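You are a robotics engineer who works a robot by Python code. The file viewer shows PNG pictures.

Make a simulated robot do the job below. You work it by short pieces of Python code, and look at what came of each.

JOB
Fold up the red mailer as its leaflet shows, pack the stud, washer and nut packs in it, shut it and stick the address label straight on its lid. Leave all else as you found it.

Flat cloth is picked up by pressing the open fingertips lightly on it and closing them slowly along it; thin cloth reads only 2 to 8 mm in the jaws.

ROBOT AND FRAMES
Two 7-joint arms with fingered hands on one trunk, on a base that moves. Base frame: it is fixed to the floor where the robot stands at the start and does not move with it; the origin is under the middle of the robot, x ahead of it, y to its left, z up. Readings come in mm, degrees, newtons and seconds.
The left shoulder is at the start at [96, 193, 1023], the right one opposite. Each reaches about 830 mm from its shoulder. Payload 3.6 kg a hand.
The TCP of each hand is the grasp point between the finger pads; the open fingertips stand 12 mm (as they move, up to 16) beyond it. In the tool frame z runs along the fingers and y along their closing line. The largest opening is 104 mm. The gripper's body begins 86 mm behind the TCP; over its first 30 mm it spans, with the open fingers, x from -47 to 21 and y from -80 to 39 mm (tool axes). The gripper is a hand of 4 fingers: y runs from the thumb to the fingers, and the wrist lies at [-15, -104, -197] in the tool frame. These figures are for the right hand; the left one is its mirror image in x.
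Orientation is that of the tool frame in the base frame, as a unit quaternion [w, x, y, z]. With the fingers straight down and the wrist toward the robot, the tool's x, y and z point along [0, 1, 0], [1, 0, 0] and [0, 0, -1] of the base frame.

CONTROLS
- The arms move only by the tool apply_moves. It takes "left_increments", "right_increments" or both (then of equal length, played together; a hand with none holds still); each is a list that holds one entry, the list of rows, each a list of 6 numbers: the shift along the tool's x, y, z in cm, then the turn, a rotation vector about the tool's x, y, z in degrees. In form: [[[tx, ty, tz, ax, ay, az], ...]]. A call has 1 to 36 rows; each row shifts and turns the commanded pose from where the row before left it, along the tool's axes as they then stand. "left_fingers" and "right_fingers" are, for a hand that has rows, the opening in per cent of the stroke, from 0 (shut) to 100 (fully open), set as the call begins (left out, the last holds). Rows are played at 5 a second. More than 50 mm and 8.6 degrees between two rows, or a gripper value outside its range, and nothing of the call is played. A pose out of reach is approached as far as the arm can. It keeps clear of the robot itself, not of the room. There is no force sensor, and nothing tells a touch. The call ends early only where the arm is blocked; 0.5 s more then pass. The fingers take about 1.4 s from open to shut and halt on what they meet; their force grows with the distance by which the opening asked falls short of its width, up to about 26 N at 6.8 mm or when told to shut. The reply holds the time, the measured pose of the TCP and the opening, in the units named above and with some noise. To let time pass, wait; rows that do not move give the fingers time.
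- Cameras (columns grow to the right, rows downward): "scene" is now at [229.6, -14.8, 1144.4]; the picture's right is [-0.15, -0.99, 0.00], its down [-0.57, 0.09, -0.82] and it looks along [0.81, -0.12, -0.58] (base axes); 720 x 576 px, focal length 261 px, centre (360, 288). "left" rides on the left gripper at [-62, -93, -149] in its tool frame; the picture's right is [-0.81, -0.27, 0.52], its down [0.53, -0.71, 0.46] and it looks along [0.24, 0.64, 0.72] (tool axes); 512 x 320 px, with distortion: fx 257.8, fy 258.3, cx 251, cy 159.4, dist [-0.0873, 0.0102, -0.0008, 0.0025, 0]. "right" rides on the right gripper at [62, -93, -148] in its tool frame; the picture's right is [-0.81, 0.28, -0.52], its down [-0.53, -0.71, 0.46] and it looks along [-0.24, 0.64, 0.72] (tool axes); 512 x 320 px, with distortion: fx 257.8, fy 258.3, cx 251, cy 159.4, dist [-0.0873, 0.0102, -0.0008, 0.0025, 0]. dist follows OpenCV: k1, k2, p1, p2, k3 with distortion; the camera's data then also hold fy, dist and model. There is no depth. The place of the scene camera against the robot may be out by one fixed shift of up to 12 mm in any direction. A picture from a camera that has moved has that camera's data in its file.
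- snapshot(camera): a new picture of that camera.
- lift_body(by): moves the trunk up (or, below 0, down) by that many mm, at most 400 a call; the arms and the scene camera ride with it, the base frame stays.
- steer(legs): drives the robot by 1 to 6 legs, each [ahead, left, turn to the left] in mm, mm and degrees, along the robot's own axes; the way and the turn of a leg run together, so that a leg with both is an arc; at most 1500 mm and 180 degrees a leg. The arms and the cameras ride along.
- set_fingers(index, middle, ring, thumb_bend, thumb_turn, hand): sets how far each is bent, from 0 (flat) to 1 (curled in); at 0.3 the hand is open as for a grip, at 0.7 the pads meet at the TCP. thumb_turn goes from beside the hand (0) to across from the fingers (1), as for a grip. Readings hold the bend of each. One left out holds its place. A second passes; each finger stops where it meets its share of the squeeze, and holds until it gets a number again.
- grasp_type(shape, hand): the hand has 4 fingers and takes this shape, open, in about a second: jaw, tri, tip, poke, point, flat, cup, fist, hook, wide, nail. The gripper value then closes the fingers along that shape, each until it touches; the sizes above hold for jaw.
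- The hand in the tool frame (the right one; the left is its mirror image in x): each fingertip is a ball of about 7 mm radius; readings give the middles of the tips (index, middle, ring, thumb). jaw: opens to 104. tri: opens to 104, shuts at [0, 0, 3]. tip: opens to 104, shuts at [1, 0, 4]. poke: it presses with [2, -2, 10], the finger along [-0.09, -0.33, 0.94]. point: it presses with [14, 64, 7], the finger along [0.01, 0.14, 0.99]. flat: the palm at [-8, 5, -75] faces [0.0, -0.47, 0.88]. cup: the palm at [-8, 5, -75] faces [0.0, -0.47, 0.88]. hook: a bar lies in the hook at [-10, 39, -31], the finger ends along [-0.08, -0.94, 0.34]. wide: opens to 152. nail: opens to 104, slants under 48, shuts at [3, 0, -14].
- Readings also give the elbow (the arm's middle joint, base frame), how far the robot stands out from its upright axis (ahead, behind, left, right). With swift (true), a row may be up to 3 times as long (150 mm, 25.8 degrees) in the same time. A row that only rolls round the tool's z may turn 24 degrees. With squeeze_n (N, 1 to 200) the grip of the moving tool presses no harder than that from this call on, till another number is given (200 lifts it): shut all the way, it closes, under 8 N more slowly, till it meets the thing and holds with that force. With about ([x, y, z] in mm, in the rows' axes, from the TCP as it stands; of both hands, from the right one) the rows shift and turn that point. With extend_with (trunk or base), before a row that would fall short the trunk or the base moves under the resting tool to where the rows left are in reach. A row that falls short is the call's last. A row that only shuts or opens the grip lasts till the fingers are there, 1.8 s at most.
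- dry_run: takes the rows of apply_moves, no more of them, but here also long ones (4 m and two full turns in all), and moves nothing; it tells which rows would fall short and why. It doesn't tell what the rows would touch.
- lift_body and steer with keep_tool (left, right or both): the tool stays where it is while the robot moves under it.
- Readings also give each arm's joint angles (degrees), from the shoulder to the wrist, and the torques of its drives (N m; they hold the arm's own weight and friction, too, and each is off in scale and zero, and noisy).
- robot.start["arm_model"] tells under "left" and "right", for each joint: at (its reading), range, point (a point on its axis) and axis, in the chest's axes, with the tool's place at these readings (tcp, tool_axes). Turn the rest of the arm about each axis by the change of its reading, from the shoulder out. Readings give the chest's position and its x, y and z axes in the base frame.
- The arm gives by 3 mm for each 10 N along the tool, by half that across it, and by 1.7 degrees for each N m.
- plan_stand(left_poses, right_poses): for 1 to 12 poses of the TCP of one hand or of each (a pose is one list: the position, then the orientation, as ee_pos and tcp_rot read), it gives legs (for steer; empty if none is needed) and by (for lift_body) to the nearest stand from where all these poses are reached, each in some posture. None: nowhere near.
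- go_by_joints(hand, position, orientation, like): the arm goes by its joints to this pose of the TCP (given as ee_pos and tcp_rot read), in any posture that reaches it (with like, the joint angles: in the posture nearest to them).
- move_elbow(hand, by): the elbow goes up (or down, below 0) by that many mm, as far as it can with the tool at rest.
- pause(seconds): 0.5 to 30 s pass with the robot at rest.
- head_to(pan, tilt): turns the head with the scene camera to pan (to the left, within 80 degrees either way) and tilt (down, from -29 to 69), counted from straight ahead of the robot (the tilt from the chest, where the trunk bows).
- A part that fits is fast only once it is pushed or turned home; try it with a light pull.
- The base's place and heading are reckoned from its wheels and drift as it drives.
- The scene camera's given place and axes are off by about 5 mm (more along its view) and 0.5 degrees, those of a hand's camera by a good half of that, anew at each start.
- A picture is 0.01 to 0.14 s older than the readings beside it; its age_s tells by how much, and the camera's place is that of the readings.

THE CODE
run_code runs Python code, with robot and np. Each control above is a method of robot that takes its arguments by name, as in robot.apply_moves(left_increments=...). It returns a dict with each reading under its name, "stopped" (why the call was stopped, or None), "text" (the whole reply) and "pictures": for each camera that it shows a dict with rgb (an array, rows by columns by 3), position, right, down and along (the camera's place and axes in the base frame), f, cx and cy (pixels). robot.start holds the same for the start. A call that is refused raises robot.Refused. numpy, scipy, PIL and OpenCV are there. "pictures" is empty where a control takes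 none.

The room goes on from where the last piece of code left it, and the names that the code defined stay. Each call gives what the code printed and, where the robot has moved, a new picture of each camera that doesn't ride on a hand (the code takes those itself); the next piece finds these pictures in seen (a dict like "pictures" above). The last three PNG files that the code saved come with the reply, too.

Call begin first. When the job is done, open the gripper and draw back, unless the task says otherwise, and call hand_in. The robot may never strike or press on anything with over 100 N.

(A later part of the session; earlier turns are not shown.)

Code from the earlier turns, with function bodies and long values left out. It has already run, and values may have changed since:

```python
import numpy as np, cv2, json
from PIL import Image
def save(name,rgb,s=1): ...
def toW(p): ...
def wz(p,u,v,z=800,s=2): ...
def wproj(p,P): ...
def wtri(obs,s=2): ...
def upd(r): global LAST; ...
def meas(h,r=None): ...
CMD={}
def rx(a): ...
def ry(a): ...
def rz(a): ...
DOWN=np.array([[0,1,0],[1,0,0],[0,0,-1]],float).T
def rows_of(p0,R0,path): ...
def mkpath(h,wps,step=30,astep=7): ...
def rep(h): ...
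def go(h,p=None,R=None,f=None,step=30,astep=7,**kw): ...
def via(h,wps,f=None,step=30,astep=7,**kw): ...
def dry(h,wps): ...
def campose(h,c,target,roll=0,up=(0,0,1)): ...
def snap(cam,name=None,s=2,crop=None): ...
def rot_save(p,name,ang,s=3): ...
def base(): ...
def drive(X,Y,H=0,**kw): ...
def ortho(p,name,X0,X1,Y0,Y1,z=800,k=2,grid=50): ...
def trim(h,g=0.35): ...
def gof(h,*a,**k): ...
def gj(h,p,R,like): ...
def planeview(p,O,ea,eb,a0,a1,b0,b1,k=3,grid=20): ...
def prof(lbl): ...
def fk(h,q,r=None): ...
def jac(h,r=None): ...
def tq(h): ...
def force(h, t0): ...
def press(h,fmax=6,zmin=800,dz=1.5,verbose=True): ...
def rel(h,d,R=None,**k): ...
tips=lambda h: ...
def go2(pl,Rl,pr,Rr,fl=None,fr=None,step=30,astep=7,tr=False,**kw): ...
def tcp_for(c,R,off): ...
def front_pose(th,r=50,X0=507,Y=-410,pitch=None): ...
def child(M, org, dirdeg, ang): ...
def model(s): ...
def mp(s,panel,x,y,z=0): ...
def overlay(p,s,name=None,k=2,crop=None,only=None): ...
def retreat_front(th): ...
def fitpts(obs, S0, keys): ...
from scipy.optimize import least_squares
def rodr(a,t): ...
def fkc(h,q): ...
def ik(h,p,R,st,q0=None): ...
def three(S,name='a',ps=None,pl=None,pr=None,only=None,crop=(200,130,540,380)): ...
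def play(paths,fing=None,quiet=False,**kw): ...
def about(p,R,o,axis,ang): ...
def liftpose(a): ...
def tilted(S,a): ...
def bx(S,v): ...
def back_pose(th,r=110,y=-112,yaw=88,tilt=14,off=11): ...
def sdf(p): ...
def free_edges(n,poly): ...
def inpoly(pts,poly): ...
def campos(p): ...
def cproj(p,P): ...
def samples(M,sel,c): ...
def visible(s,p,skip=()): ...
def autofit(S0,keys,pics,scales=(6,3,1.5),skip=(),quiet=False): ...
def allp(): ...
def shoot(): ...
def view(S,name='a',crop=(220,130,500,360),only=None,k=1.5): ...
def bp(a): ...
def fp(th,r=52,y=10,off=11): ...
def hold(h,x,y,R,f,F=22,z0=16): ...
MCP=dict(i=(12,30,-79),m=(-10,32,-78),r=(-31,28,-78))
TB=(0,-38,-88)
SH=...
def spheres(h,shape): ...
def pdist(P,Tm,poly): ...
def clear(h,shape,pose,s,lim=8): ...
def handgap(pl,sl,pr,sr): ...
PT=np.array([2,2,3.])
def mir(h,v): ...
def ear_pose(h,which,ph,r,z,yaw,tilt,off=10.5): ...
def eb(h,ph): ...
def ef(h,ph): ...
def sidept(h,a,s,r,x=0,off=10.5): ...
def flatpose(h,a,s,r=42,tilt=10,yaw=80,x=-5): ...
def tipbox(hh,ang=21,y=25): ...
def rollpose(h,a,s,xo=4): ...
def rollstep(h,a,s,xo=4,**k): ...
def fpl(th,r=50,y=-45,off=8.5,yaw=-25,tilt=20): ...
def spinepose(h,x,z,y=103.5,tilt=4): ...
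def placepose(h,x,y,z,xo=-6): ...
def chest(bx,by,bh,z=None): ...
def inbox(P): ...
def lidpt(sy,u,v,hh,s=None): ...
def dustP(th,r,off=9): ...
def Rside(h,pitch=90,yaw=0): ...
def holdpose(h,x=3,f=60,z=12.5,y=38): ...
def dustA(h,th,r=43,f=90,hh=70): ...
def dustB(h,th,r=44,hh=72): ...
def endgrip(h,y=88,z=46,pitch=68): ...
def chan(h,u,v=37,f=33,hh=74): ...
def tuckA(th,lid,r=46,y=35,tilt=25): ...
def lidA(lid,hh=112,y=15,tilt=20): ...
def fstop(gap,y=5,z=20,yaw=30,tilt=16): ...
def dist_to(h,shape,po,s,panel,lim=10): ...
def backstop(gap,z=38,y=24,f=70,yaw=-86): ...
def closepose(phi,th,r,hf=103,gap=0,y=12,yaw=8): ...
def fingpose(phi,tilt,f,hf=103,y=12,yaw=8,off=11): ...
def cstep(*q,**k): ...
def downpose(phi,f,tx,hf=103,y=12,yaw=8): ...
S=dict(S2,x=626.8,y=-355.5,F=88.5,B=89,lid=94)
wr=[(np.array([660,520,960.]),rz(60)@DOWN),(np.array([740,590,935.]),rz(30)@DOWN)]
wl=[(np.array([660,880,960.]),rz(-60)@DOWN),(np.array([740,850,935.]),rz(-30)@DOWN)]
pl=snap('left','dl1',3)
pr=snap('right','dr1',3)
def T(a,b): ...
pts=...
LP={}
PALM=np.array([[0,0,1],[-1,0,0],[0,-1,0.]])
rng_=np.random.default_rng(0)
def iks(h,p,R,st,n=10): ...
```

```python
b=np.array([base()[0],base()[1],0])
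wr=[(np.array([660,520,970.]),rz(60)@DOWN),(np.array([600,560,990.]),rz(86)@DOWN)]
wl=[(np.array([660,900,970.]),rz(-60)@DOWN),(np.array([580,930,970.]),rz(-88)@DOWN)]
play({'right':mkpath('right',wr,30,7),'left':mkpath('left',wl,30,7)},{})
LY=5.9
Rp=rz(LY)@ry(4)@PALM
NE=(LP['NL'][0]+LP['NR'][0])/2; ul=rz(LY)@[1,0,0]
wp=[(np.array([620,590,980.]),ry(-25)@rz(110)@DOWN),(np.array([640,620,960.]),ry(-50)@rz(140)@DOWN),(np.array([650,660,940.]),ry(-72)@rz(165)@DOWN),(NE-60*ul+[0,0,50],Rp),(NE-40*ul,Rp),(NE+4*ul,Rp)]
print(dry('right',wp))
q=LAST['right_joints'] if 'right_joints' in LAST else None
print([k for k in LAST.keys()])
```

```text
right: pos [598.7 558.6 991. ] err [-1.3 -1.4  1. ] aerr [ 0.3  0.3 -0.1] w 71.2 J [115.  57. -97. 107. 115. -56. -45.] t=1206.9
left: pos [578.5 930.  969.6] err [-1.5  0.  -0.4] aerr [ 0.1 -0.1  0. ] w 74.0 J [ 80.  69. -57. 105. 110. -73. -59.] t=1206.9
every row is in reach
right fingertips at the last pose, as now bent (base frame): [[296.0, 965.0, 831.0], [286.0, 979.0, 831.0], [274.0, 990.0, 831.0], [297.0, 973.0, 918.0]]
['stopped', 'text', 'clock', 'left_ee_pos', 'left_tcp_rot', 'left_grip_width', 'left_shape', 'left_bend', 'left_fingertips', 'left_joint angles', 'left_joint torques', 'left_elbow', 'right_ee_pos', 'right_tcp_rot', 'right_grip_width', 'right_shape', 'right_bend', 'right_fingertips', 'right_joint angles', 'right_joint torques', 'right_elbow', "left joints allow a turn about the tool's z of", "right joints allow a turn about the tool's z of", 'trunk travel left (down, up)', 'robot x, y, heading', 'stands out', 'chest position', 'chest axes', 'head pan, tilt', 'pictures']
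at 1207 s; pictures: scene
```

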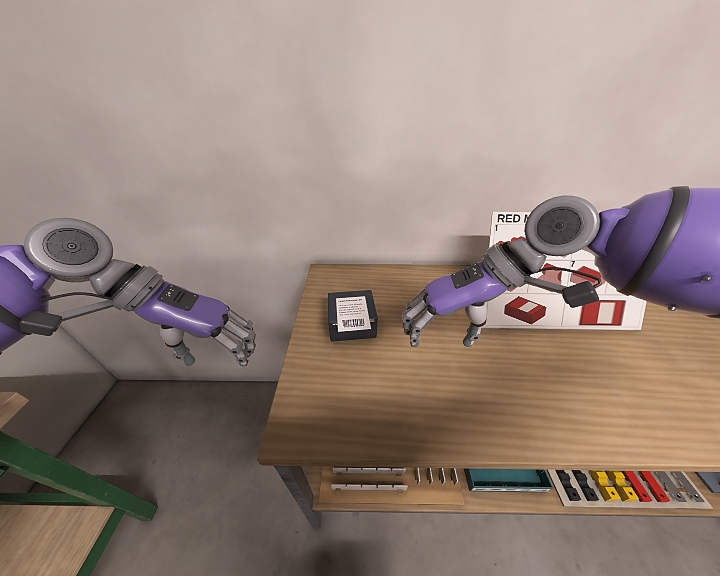

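```python
for w in wp[:4]:
    via('right',[w],f=25); print('  elbow',toW(np.array(LAST['right_elbow'])).round(0))
print(LAST['right_fingertips'])
p=snap('right','r0',2)
```

```text
right: pos [620.7 590.9 981.8] err [0.7 0.9 1.8] aerr [0.  0.2 0.2] w 25.5 J [117.  54. -98. 114. 100. -49. -63.] t=1208.4
  elbow [ 415.  265. 1213.]
right: pos [640.1 620.4 962.3] err [0.1 0.4 2.3] aerr [ 0.2 -0.  -0. ] w 25.7 J [ 118.   44. -106.  120.   70.  -51.  -67.] t=1210.1
  elbow [ 450.  302. 1220.]
right: pos [651.5 659.5 941.6] err [ 1.5 -0.5  1.6] aerr [ 0.2 -0.2  0.2] w 25.7 J [ 117.   27. -116.  122.   38.  -67.  -59.] t=1211.5
  elbow [ 498.  380. 1214.]
right: pos [665.7 696.7 925. ] err [ 1.5 -0.4  1.9] aerr [ 0.  -0.2 -0. ] w 25.7 J [ 113.   13. -124.  115.   24.  -78.  -61.] t=1212.8
  elbow [ 516.  445. 1191.]
[[6.1, 19.6, 4.5], [-11.1, 19.6, 4.2], [-26.5, 19.4, 0.5], [0.2, -20.9, 2.3]]
at 1213 s; pictures: scene, r0.png
```

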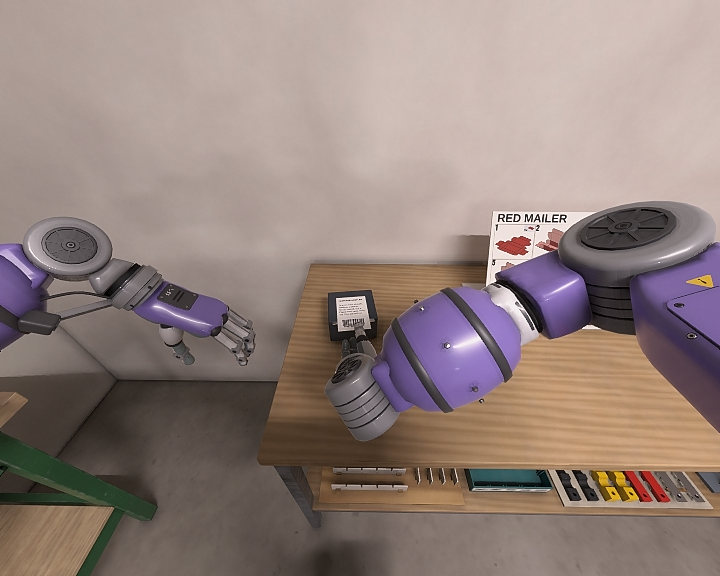

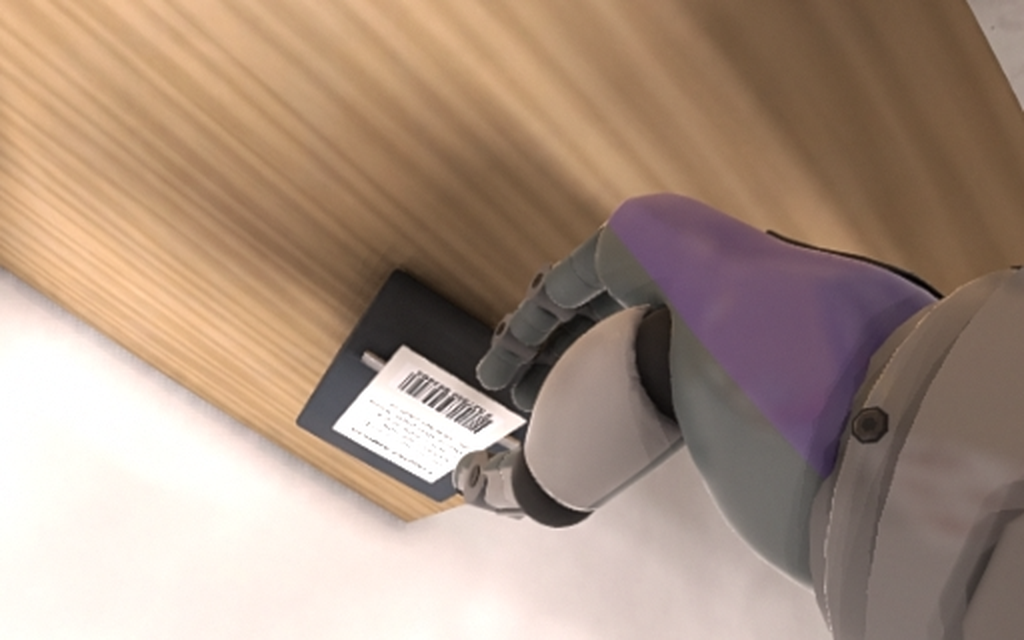

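```python
via('left',[(np.array([680,900,950.]),rz(-60)@DOWN),(np.array([735,835,905.]),rz(-55)@DOWN)])
zl=873.0
NEz=np.array([NE[0],NE[1],zl])
gof('right',NEz-30*ul,Rp,step=15)
gof('right',NEz-15*ul,Rp,step=8)
pl=snap('left','l0',3); pr=snap('right','r0',2)
print(tips('right').round(1))
```

```text
left: pos [739.4 836.2 902.8] err [ 4.4  1.2 -2.2] aerr [0.2 0.1 0.1] w 74.0 J [ 86.  42. -65.  81.  83. -57. -25.] t=1215.0
right: pos [693.8 701.1 875.2] err [-0.2  0.9  2.2] aerr [ 0.1  0.1 -0. ] w 25.7 J [ 106.   12. -123.  104.   19.  -72.  -64.] t=1216.7
right: pos [707.9 701.8 875.5] err [-1.   0.1  2.5] aerr [ 0.1 -0.1 -0.1] w 25.7 J [ 104.   13. -121.  100.   19.  -70.  -67.] t=1217.7
[[712.3 696.  854. ]
 [710.3 713.1 854. ]
 [705.  728.  854.5]
 [712.3 701.9 894.6]]
at 1218 s; pictures: scene, l0.png, r0.png
```

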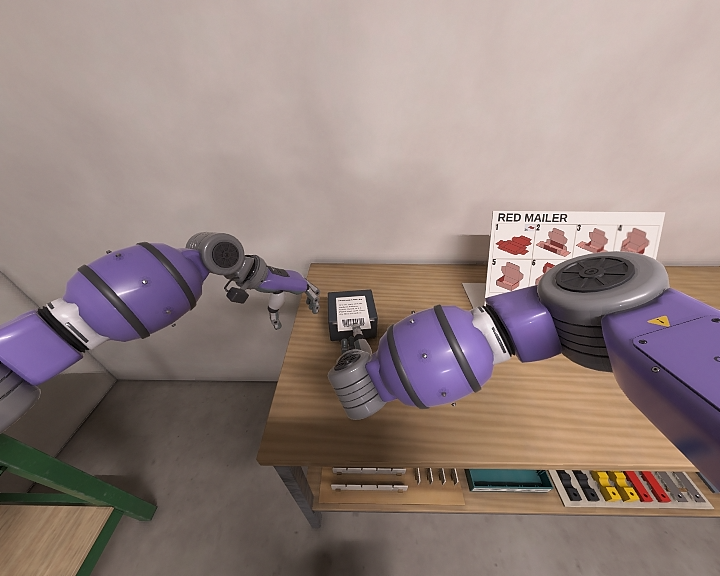

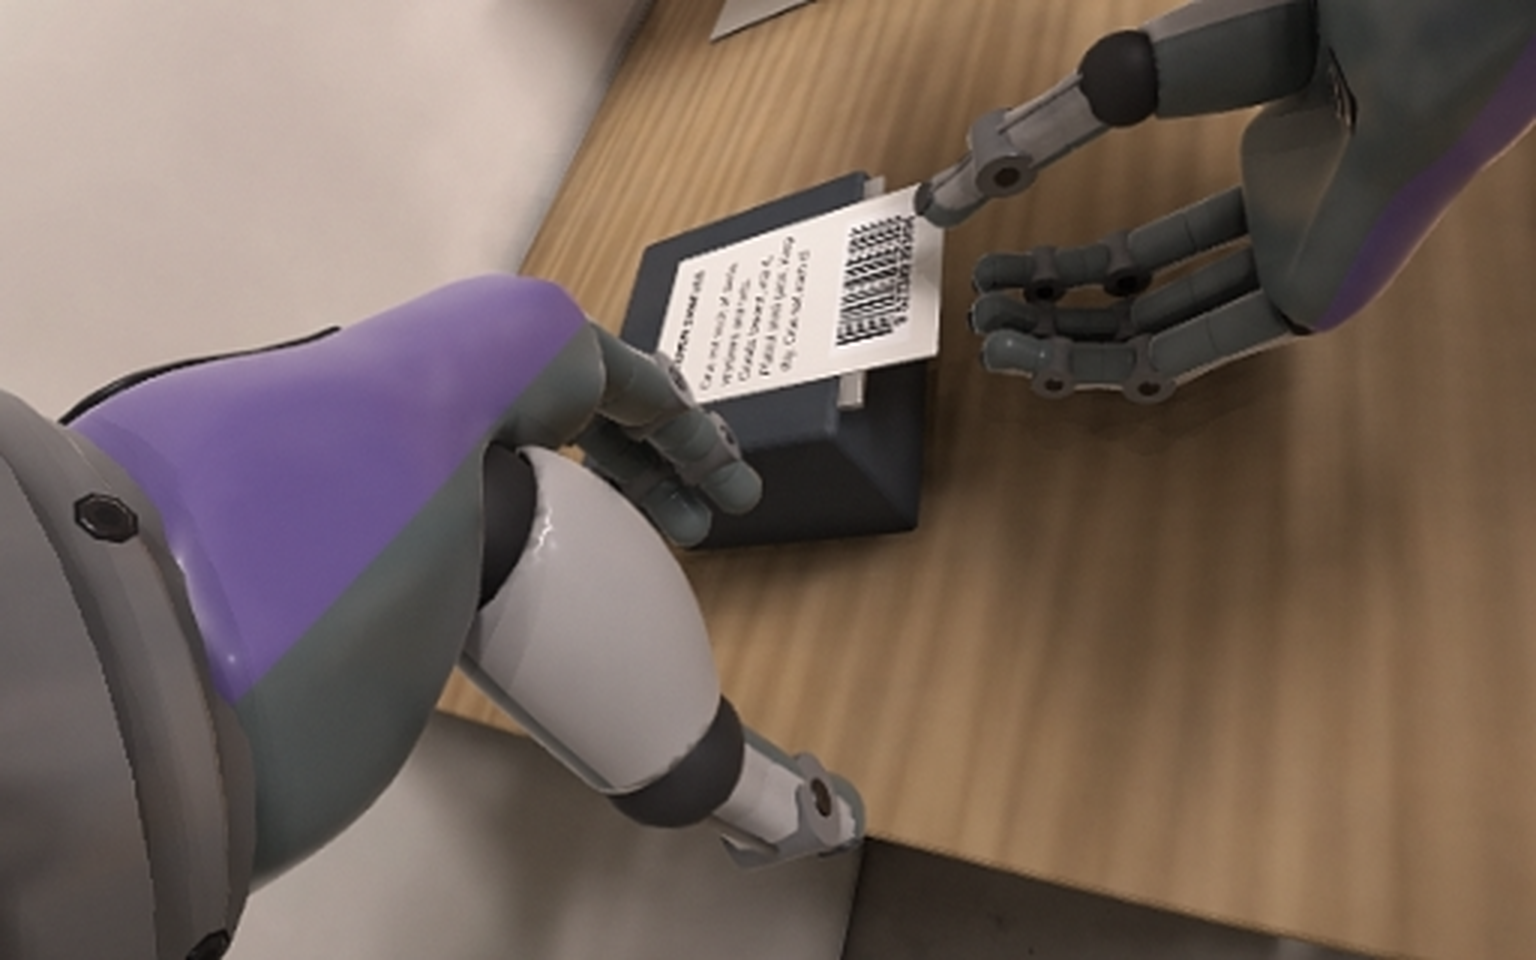

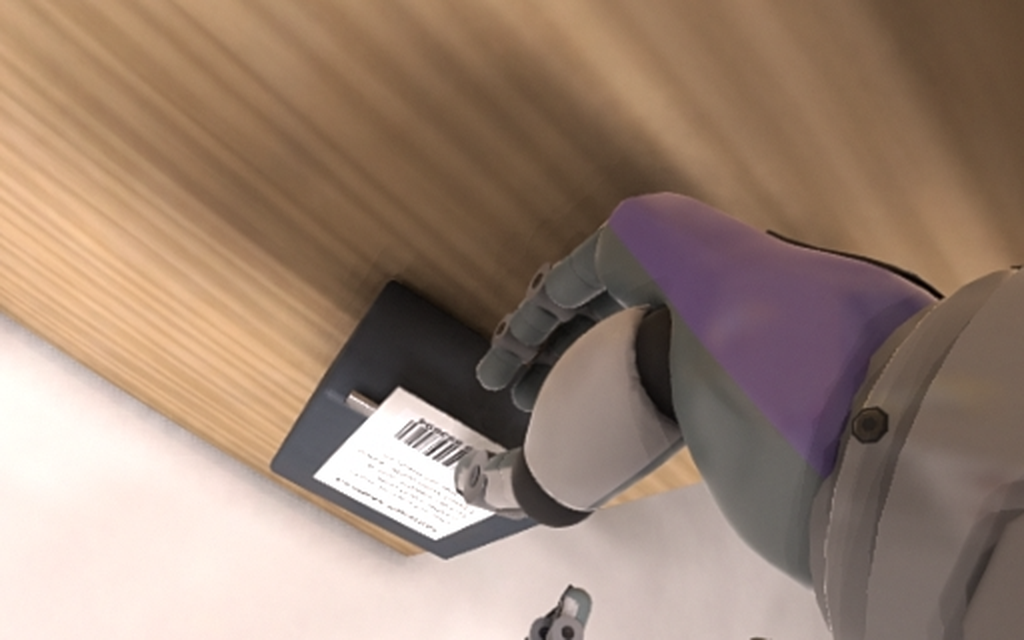

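```python
def mark(p,P,s=3,col=(0,255,255),im=None):
    if im is None: im=cv2.resize(p['rgb'],None,fx=s,fy=s,interpolation=cv2.INTER_CUBIC)
    for u,v in wproj(p,np.array(P)): cv2.drawMarker(im,(int(round(u*s)),int(round(v*s))),col,cv2.MARKER_CROSS,9,1)
    return im
C4=[LP[k][0] for k in ('NL','NR','FR','FL')]
a=mark(pl,C4,4); a=mark(pl,tips('right'),4,(255,255,0),a)
b_=mark(pr,C4,4); b_=mark(pr,tips('right'),4,(255,255,0),b_)
Image.fromarray(np.hstack([a[100:700,800:1600],b_[600:1200,500:1300]])).save('m.png')
print(wtri([(pl,937,355),(pr,400*1.5,0)],3) if 0 else '', wtri([(pl,942,180),(pr,399*1.5,386*1.5)],3), wtri([(pl,681,262),(pr,314*1.5,478*1.5)],3))
```

```text
(array([727. , 666.8, 874.1]), array([0., 0.])) (array([839.1, 678.7, 875.1]), array([0.6, 0.6]))
at 1218 s; pictures: m.png
```

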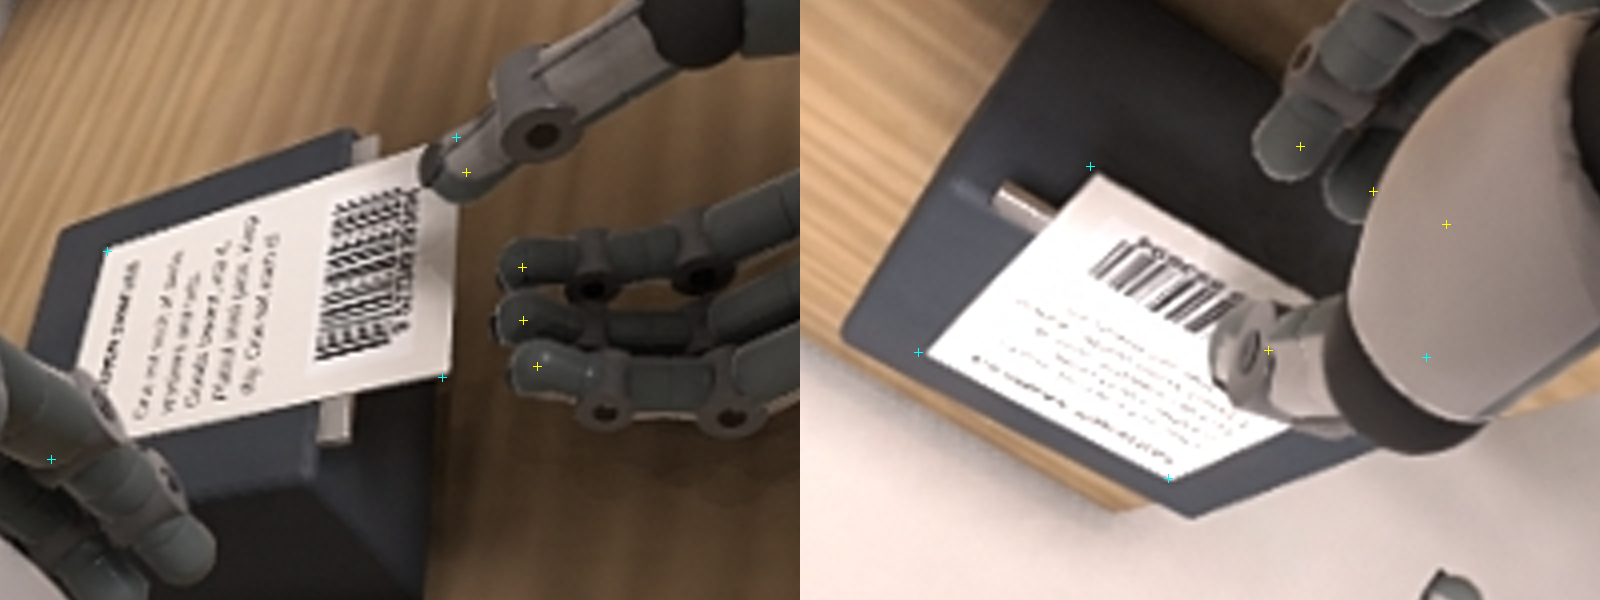

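```python
NEz=np.array([NE[0]-0.3,NE[1]+1.0,873.5])
gof('right',NEz-5*ul,Rp,step=5)
gof('right',NEz+4.5*ul,Rp,step=5,f=12)
gof('right',NEz+4.5*ul,Rp,step=5)
print(np.mean([meas('right')[0] for i in range(1)],0), LAST['right_fingertips'])
t0=tq('right')
pl=snap('left'); a=cv2.resize(pl['rgb'][25:175,200:400],None,fx=4,fy=4,interpolation=cv2.INTER_CUBIC)
go('right',f=0,squeeze_n=8)
r=upd(robot.pause(seconds=0.7)); print(LAST['right_fingertips'],LAST['right_grip_width'],force('right',t0))
pl=snap('left'); pr=snap('right')
b_=cv2.resize(pl['rgb'][25:175,200:400],None,fx=4,fy=4,interpolation=cv2.INTER_CUBIC)
Image.fromarray(np.hstack([a,b_])).save('m.png'); save('r0.png',pr['rgb'],2)
```

```text
right: pos [718.7 703.7 874.2] err [ 0.2 -0.1  0.7] aerr [ 0.1  0.1 -0. ] w 25.7 J [ 104.   12. -121.   98.   19.  -68.  -68.] t=1218.6
right: pos [728.2 704.1 872.4] err [ 0.2 -0.7 -1.1] aerr [ 0.1 -0.1  0. ] w 13.5 J [ 104.   12. -120.   96.   20.  -66.  -69.] t=1219.5
right: pos [729.9 704.8 873.9] err [1.9 0.  0.4] aerr [ 0.1  0.  -0.2] w 11.9 J [ 103.   12. -119.   96.   20.  -67.  -70.] t=1220.2
[729.9 704.8 873.9] [[6.1, 13.2, 4.3], [-11.2, 12.7, 4.6], [-27.2, 14.0, 1.4], [0.0, -14.2, 2.6]]
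right: pos [729.8 705.  874.4] err [1.1 0.2 0.8] aerr [-0.  0. -0.] w 0.0 J [ 104.   12. -119.   96.   20.  -67.  -70.] t=1221.3
[[5.1, 3.8, 2.6], [-11.2, 5.3, 3.1], [-28.1, 3.6, 1.4], [-0.9, -7.2, 3.3]] 0.0 [-0.4  0.1 -2. ]
at 1222 s; pictures: scene, m.png, r0.png
```

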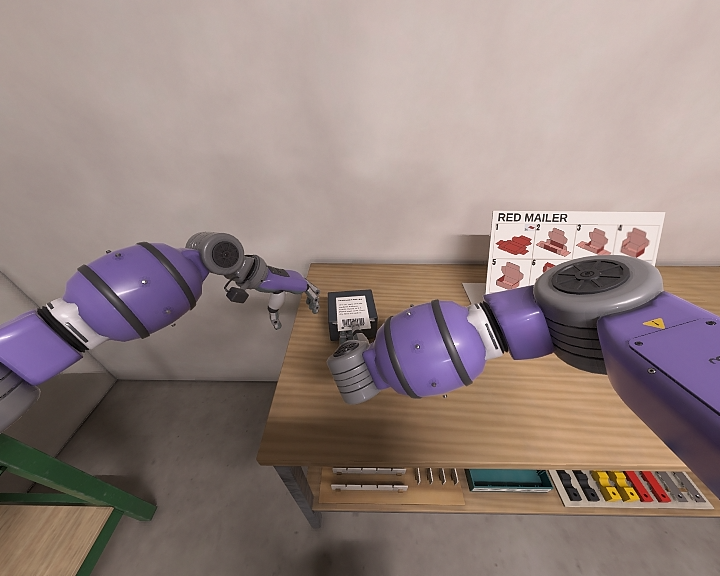

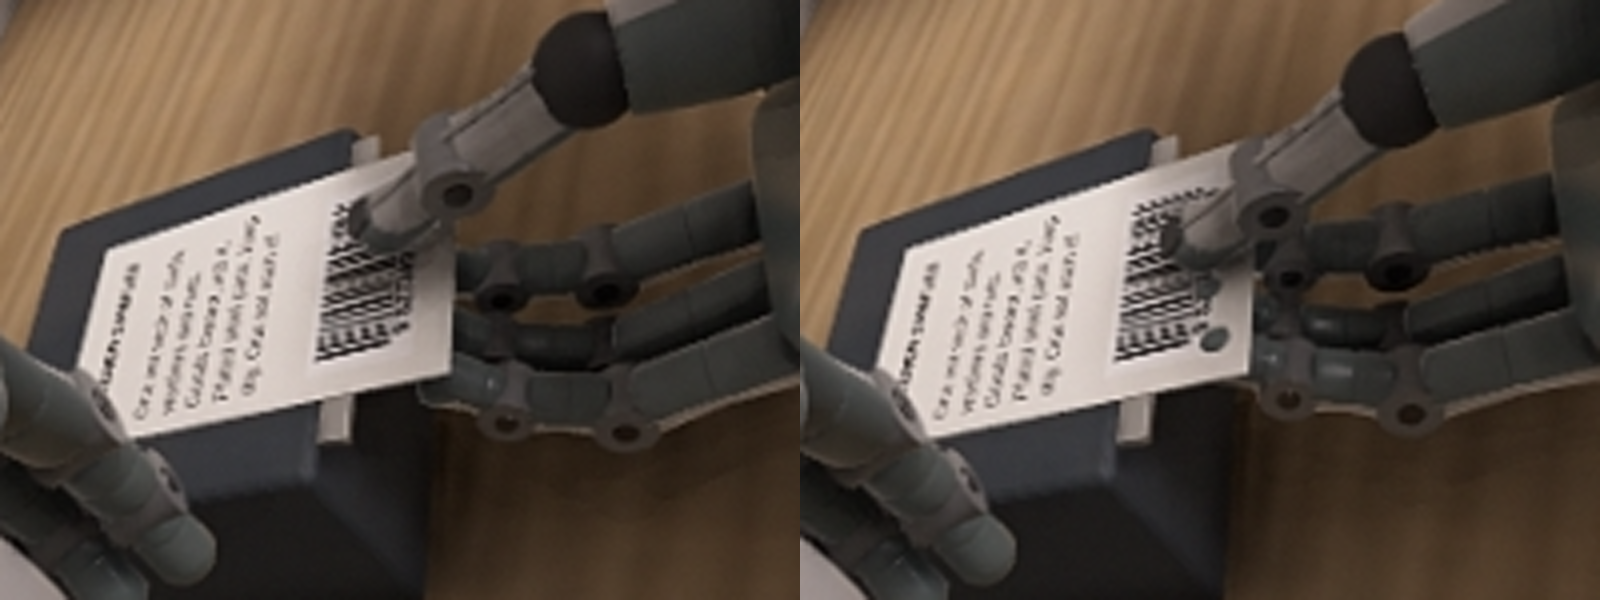

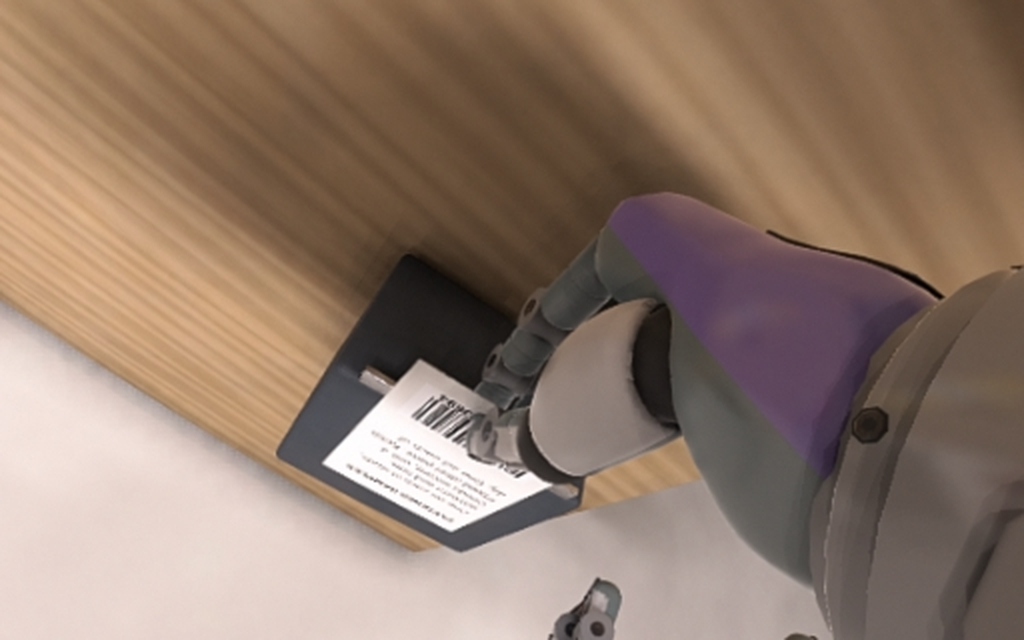

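```python
def crop4(p,box,k=4):
    return cv2.resize(p['rgb'][box[1]:box[3],box[0]:box[2]],None,fx=k,fy=k,interpolation=cv2.INTER_CUBIC)
t0=tq('right'); ims=[]
for i in range(6):
    go('right',CMD['right'][0]-1.5*ul+[0,0,0.3],quiet=True)
    F=force('right',t0); print(meas('right')[0].round(1),F.round(1),LAST['right_fingertips'])
    if i in (2,5): ims.append(crop4(snap('left'),(200,25,400,175)))
    if np.linalg.norm(F)>9: ims.append(crop4(snap('left'),(200,25,400,175))); break
Image.fromarray(np.hstack(ims[-2:])).save('m.png'); pr=snap('right','r0',2)
```

```text
[726.8 704.9 874.5] [-2.8 -1.7  2.2] [[5.0, 5.7, 3.8], [-11.2, 5.3, 3.1], [-27.4, 3.9, 0.3], [-0.9, -7.2, 3.3]]
[725.4 704.7 874.6] [-2. -2.  2.] [[5.0, 5.7, 3.8], [-11.5, 4.6, 3.6], [-26.8, 3.3, -0.2], [-0.9, -7.2, 3.3]]
[724.7 704.6 874.1] [-1.8 -0.7  0.6] [[5.0, 5.7, 3.8], [-11.5, 4.6, 3.6], [-26.8, 3.3, -0.2], [-0.9, -7.2, 3.3]]
[723.4 703.9 875.2] [-2.9 -2.4  3.1] [[5.0, 5.7, 3.8], [-11.5, 4.6, 3.6], [-26.8, 3.3, -0.2], [-0.9, -7.2, 3.3]]
[720.6 704.  875.4] [-2.2 -1.8  1.5] [[5.2, 5.1, 3.4], [-11.5, 4.6, 3.6], [-26.8, 3.3, -0.2], [-0.9, -7.2, 3.3]]
[719.8 703.5 875.6] [-2.  -1.8  1.4] [[5.2, 5.1, 3.4], [-11.5, 4.6, 3.6], [-26.8, 3.3, -0.2], [-0.9, -7.2, 3.3]]
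at 1225 s; pictures: scene, m.png, r0.png
```

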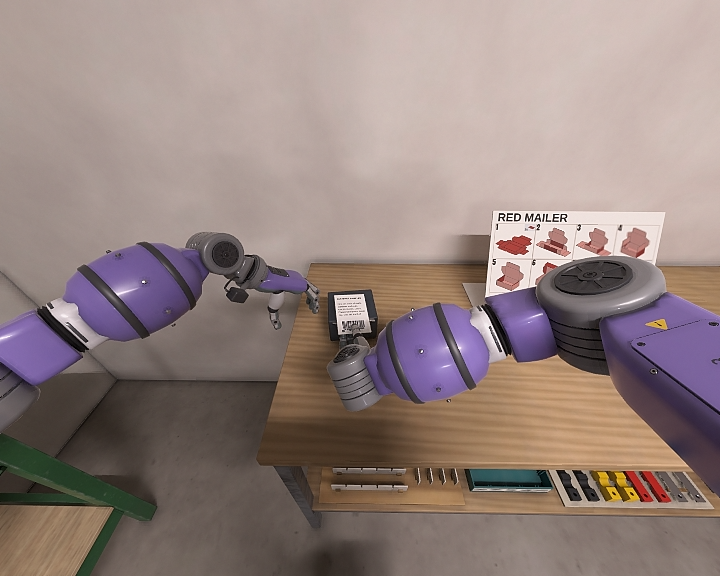

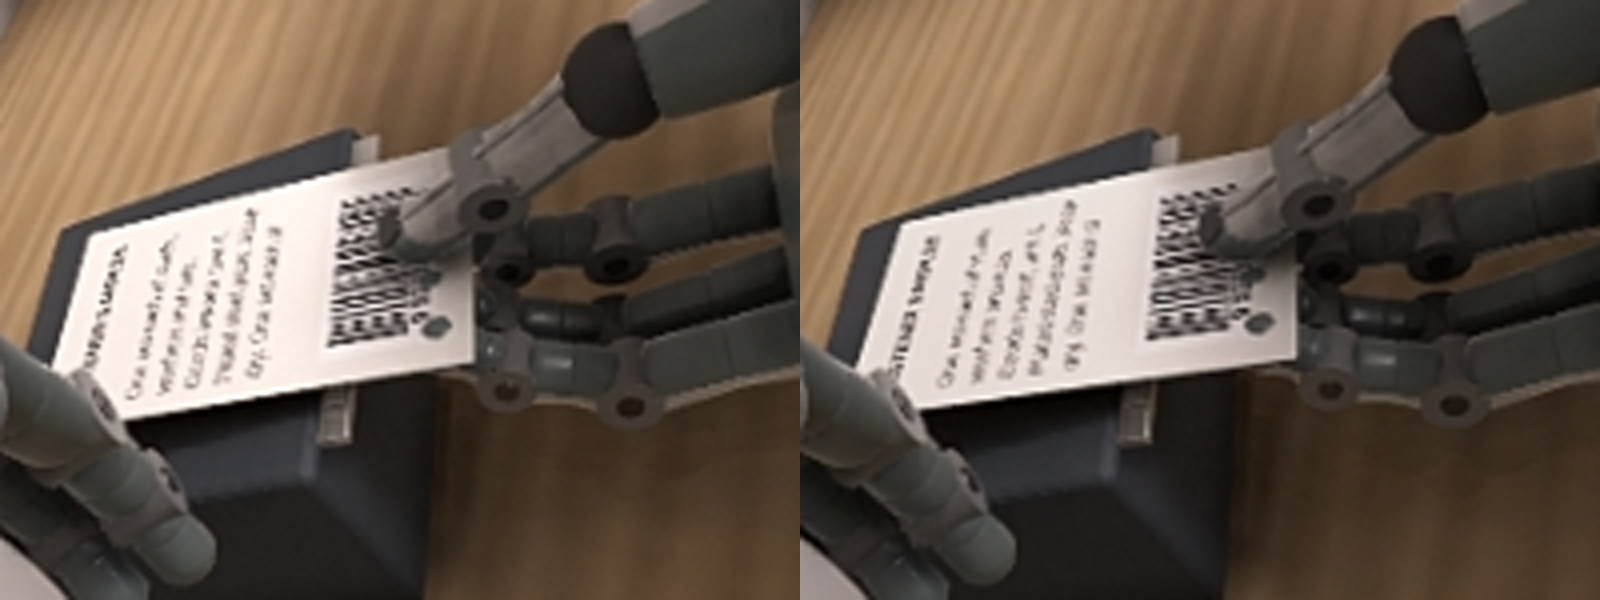

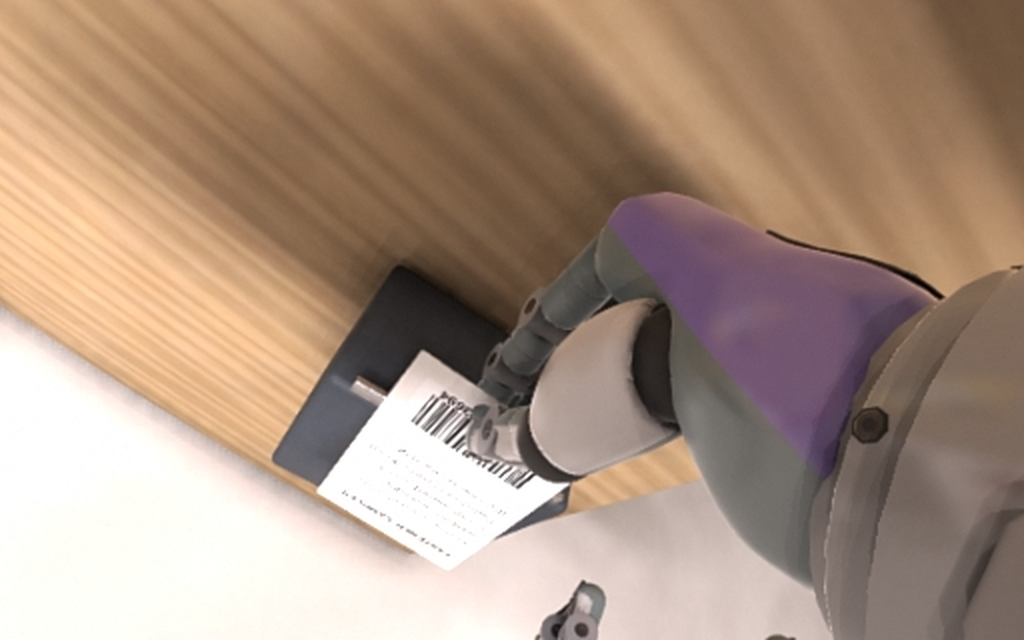

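```python
p,R=CMD['right']
via('right',[(p-10*ul+[0,0,15],R),(p-70*ul+[0,0,40],R)],step=10)
via('left',[(np.array([720,850,945.]),rz(-65)@DOWN)],step=15)
upd(robot.pause(seconds=0.6))
pl=snap('left','l0',3); pr=snap('right','r0',3)
```

```text
right: pos [650.6 694.8 916.1] err [ 0.5 -1.9  0.7] aerr [ 0.  -0.   0.1] w 0.0 J [ 106.   16. -118.  117.   20.  -83.  -66.] t=1227.3
left: pos [721.6 852.9 942.9] err [ 1.6  2.9 -2.1] aerr [0.1 0.3 0.3] w 74.0 J [ 89.  45. -64.  82.  92. -65. -36.] t=1228.6
at 1229 s; pictures: scene, l0.png, r0.png
```

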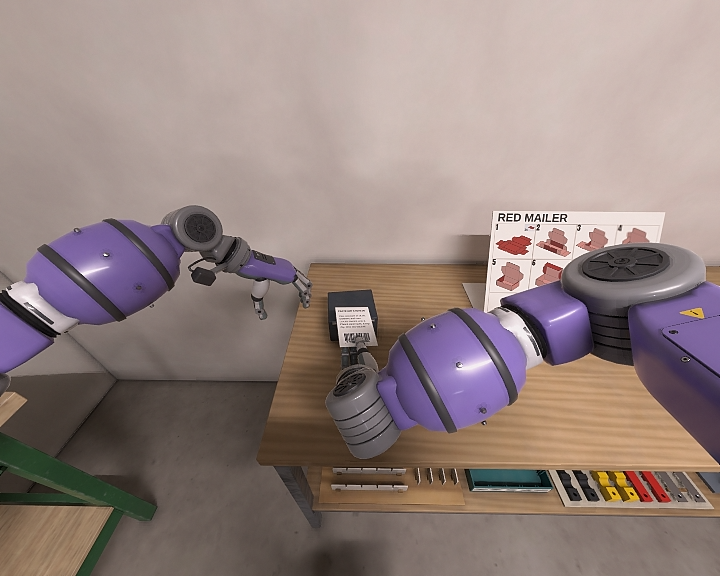

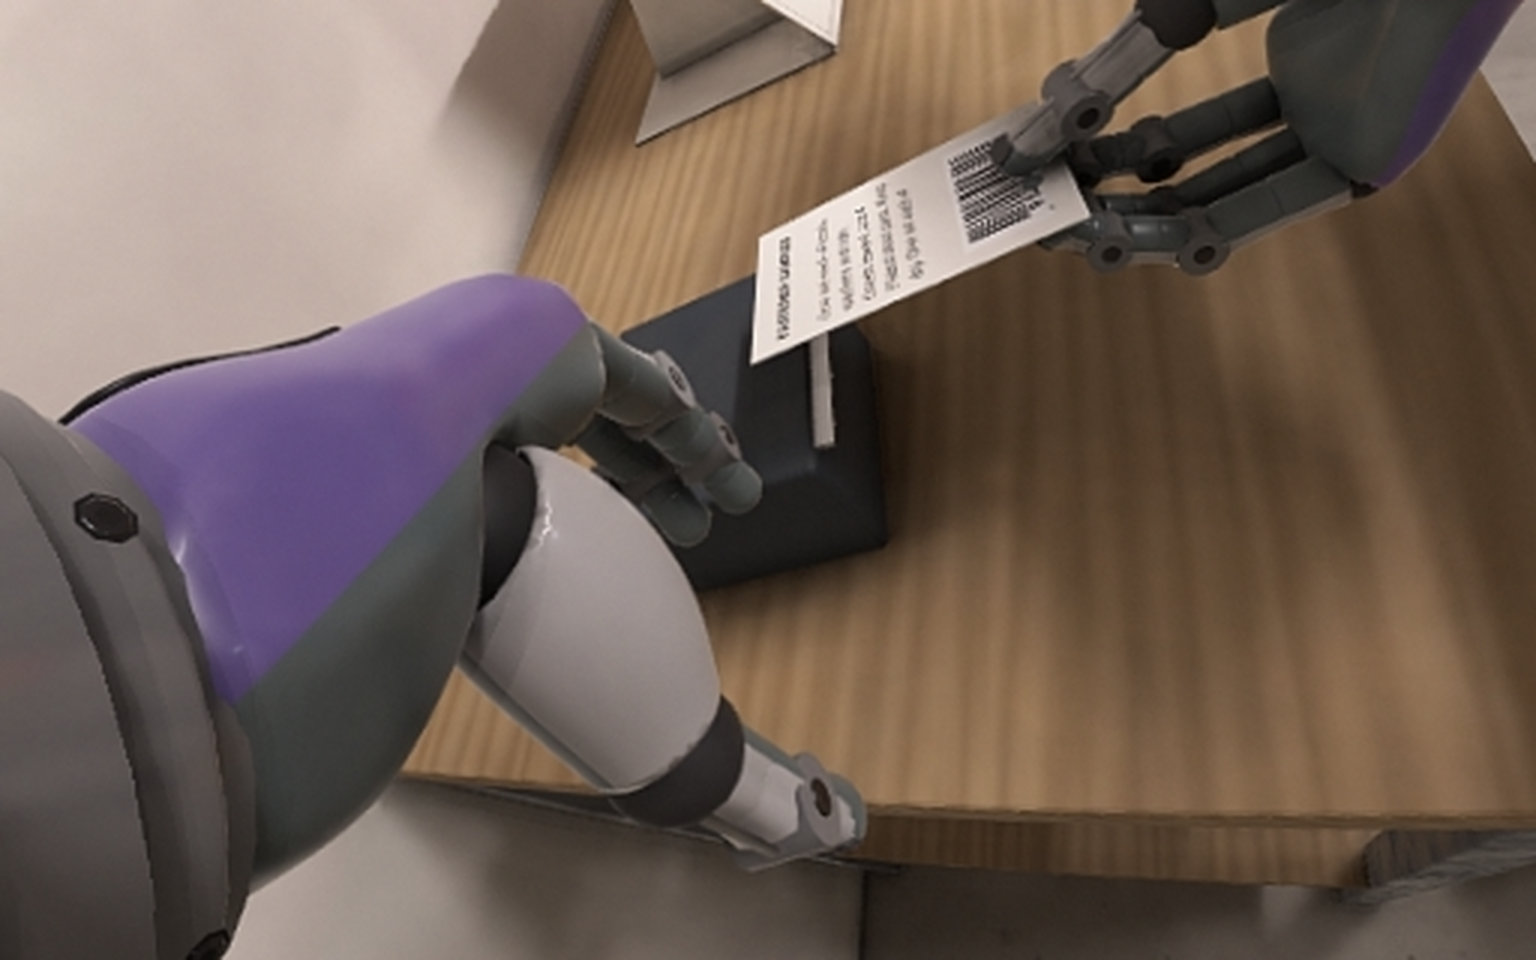

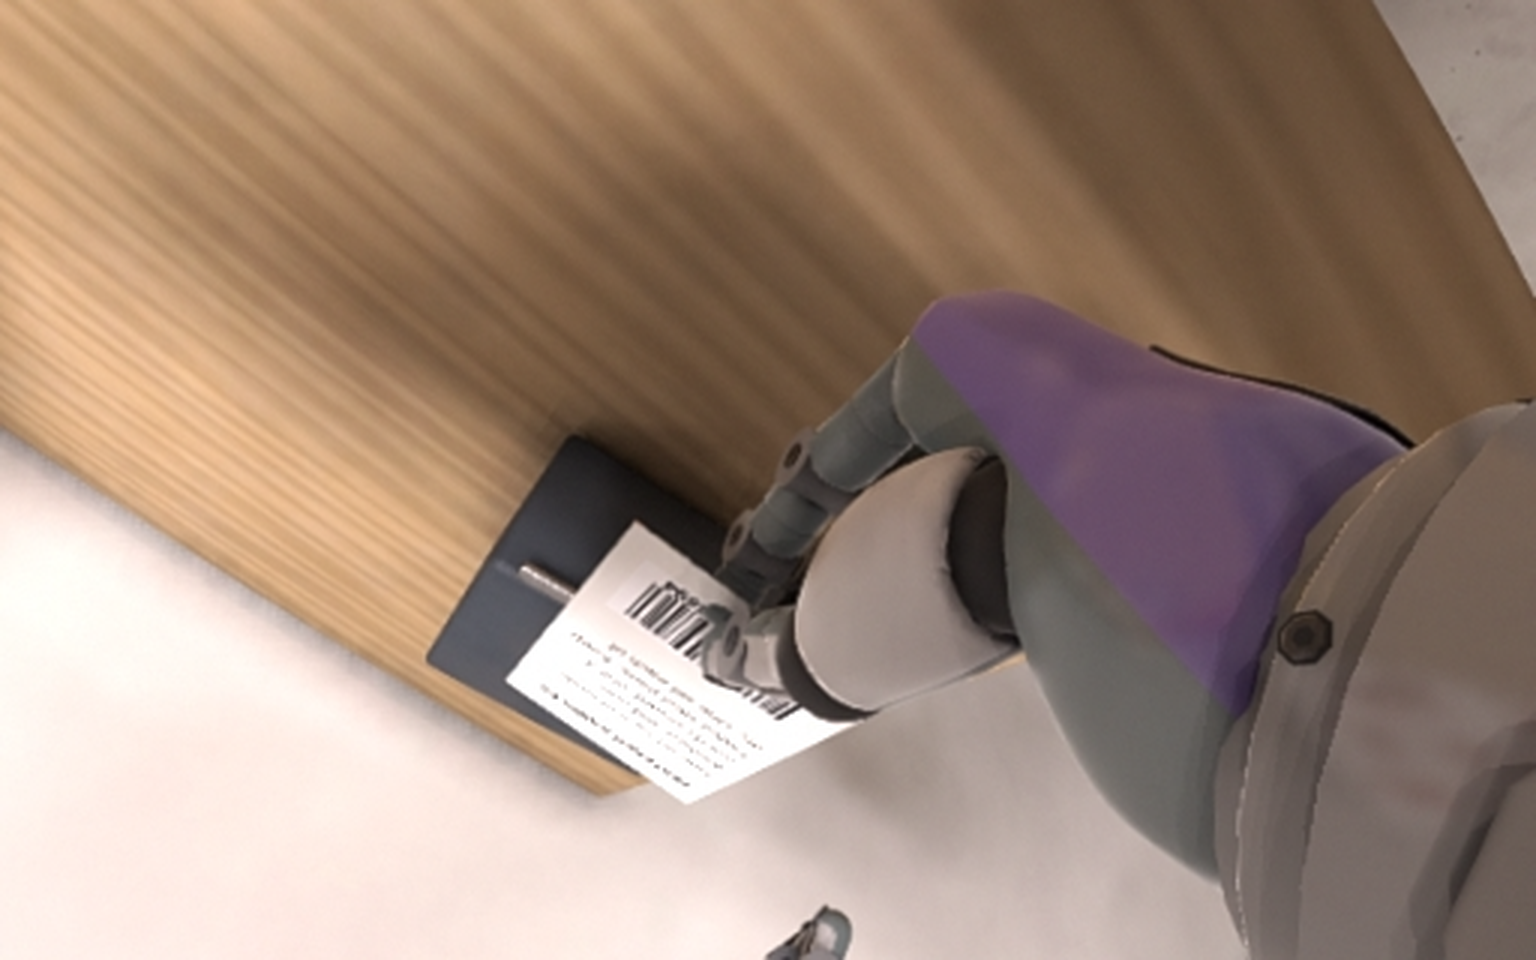

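```python
LL,LW=115.3,76.5
LC={'NL':np.array([-LL/2,LW/2,0]),'NR':np.array([-LL/2,-LW/2,0]),'FL':np.array([LL/2,LW/2,0]),'FR':np.array([LL/2,-LW/2,0])}
def labR(v): return rz(v[3])@ry(v[4])@rx(v[5])
def fitlab(obs,v0):
    def res(v):
        R=labR(v); return np.concatenate([wproj(p,(v[:3]+R@LC[k])[None])[0]-np.array([a,b])/s for p,k,a,b,s in obs])
    r=least_squares(res,np.array(v0,float)); return r.x,np.round(r.fun,1)
obs=[(pl,'NL',1090,217,3),(pl,'FL',751,365,3),(pl,'FR',759,237,3),(pr,'NR',635,520,3),(pr,'FR',505,681,3),(pr,'FL',688,805,3)]
v,e=fitlab(obs,[700,700,920,6,0,0]); print(v.round(1),e)
p,R=CMD['right']; print({k:(R.T@(v[:3]+labR(v)@c-p)).round(1) for k,c in LC.items()})
ims=[]
for i in range(4):
    upd(robot.pause(seconds=1.0)); ims.append(np.vstack([crop4(snap('left'),(230,20,400,140),2.3),crop4(snap('right'),(150,160,320,280),2.3)])); print(LAST['right_fingertips'])
Image.fromarray(np.hstack(ims)).save('m.png')
```

```text
[700.3 704.3 916.3   8.    1.9   7.8] [ 1.4 -0.  -0.2  1.   0.5  1.1 -0.2  0.3 -1.3 -0.3 -0.9  0.6]
{'NL': array([-38.2,  -7.4,  -8.7]), 'NR': array([37.5,  2.8, -5.4]), 'FL': array([-42.6, -11.6, 106.5]), 'FR': array([ 33.1,  -1.4, 109.7])}
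[[5.7, 6.3, 3.5], [-11.4, 5.0, 3.3], [-27.9, 3.1, -0.1], [-0.3, -5.6, 2.9]]
[[5.7, 6.3, 3.5], [-11.4, 5.0, 3.3], [-27.9, 3.1, -0.1], [-0.3, -5.6, 2.9]]
[[5.7, 6.3, 3.5], [-11.4, 5.0, 3.3], [-27.9, 3.1, -0.1], [-0.3, -5.6, 2.9]]
[[5.7, 6.3, 3.5], [-11.4, 5.0, 3.3], [-27.9, 3.1, -0.1], [-0.3, -5.6, 2.9]]
at 1233 s; pictures: scene, m.png
```

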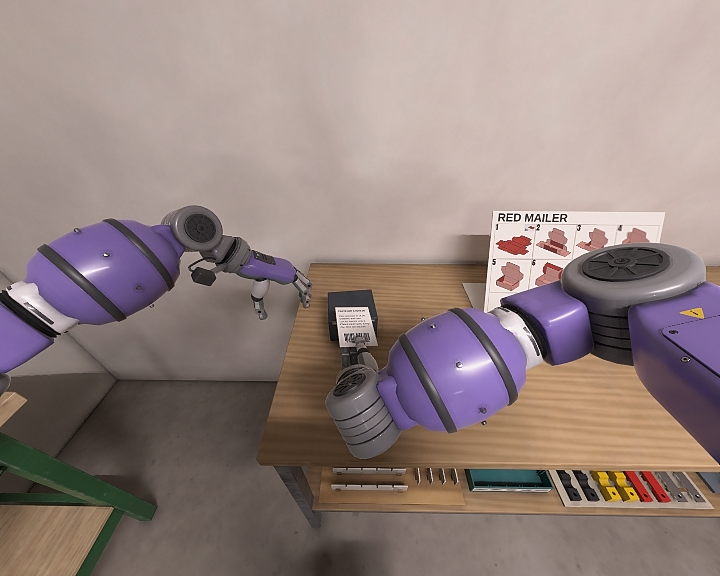

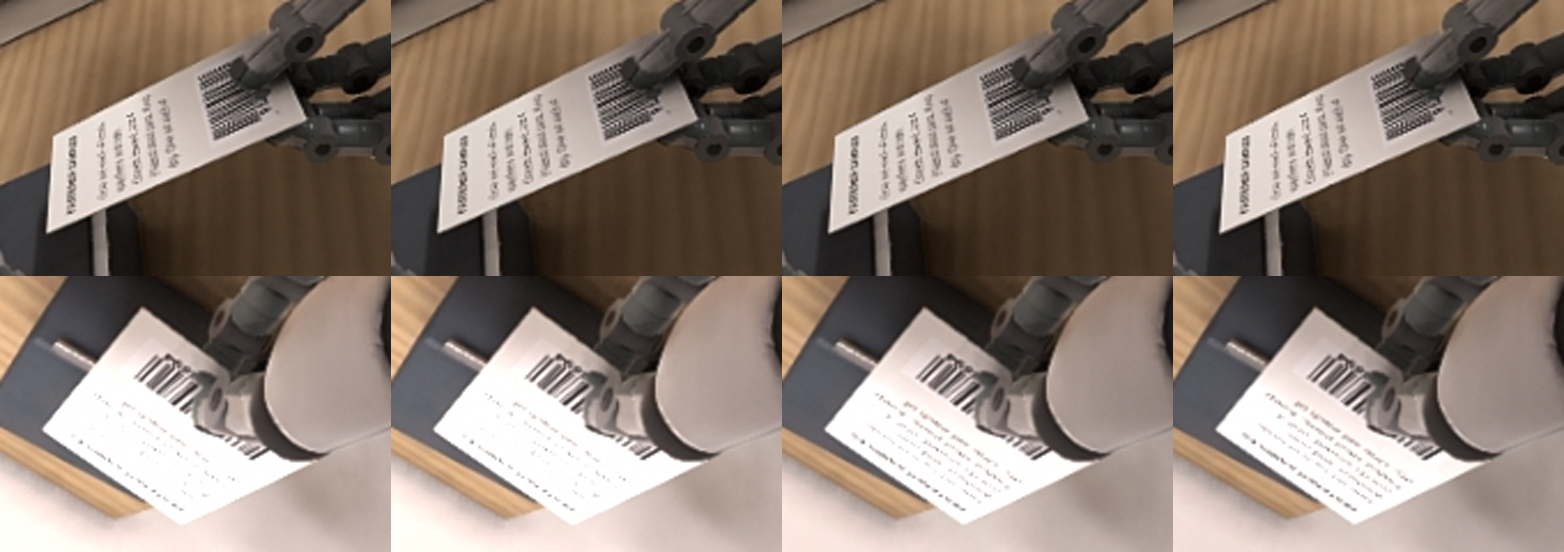

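```python
p,R=CMD['right']
LT=(R.T@(v[:3]-p),R.T@labR(v))   # label in tool frame
def hold_for(c,Rl):
    Rt=Rl@LT[1].T; return c-Rt@LT[0],Rt
def labpose(S,tilt,xf=58.0,y=-19,zf=68.5):
    Rl=rz(S['yaw'])@ry(tilt); far=bx(S,[xf,y,zf]); return far-Rl@[LL/2,0,0],Rl
s=dict(S,lid=93)
for tilt in (10,12,14,16,18,20):
    P=hold_for(*labpose(S,tilt)); print(tilt,P[0].round(0),clear('right',4,P,s,12))
P=hold_for(*labpose(S,15))
for st in ((130,-332,0),(110,-300,0),(130,-280,0)):
    print(st,ik('right',P[0],P[1],st,[104,12,-119,96,20,-67,-70]),ik('left',bx(S,[45,-19,80]),rz(-87)@DOWN,st,[88,47,-64,93,100,-72,-49]))
print(PT)
```

```text
Traceback (most recent call last):
  File "code76", line 35, in clear
    for n,(Tm,poly) in model(s).items():
                       ~~~~~^^^
  File "code36", line 13, in model
    F=T(rz(g('yaw'))@ry(g('pitch'))@rx(g('roll')),[s['x'],s['y'],s.get('z',802.5)]); P={}
  File "code203", line 3, in T
    return wtri([(pl,*a),(pr,*b)],3)
  File "code5", line 9, in wtri
    X,e=tri([(p,u/s,v/s) for p,u,v in obs]); return toW(X),np.round(e,1)
                             ^^^^^
ValueError: too many values to unpack (expected 3)
at 1233 s; pictures: none, as the robot has not moved
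```

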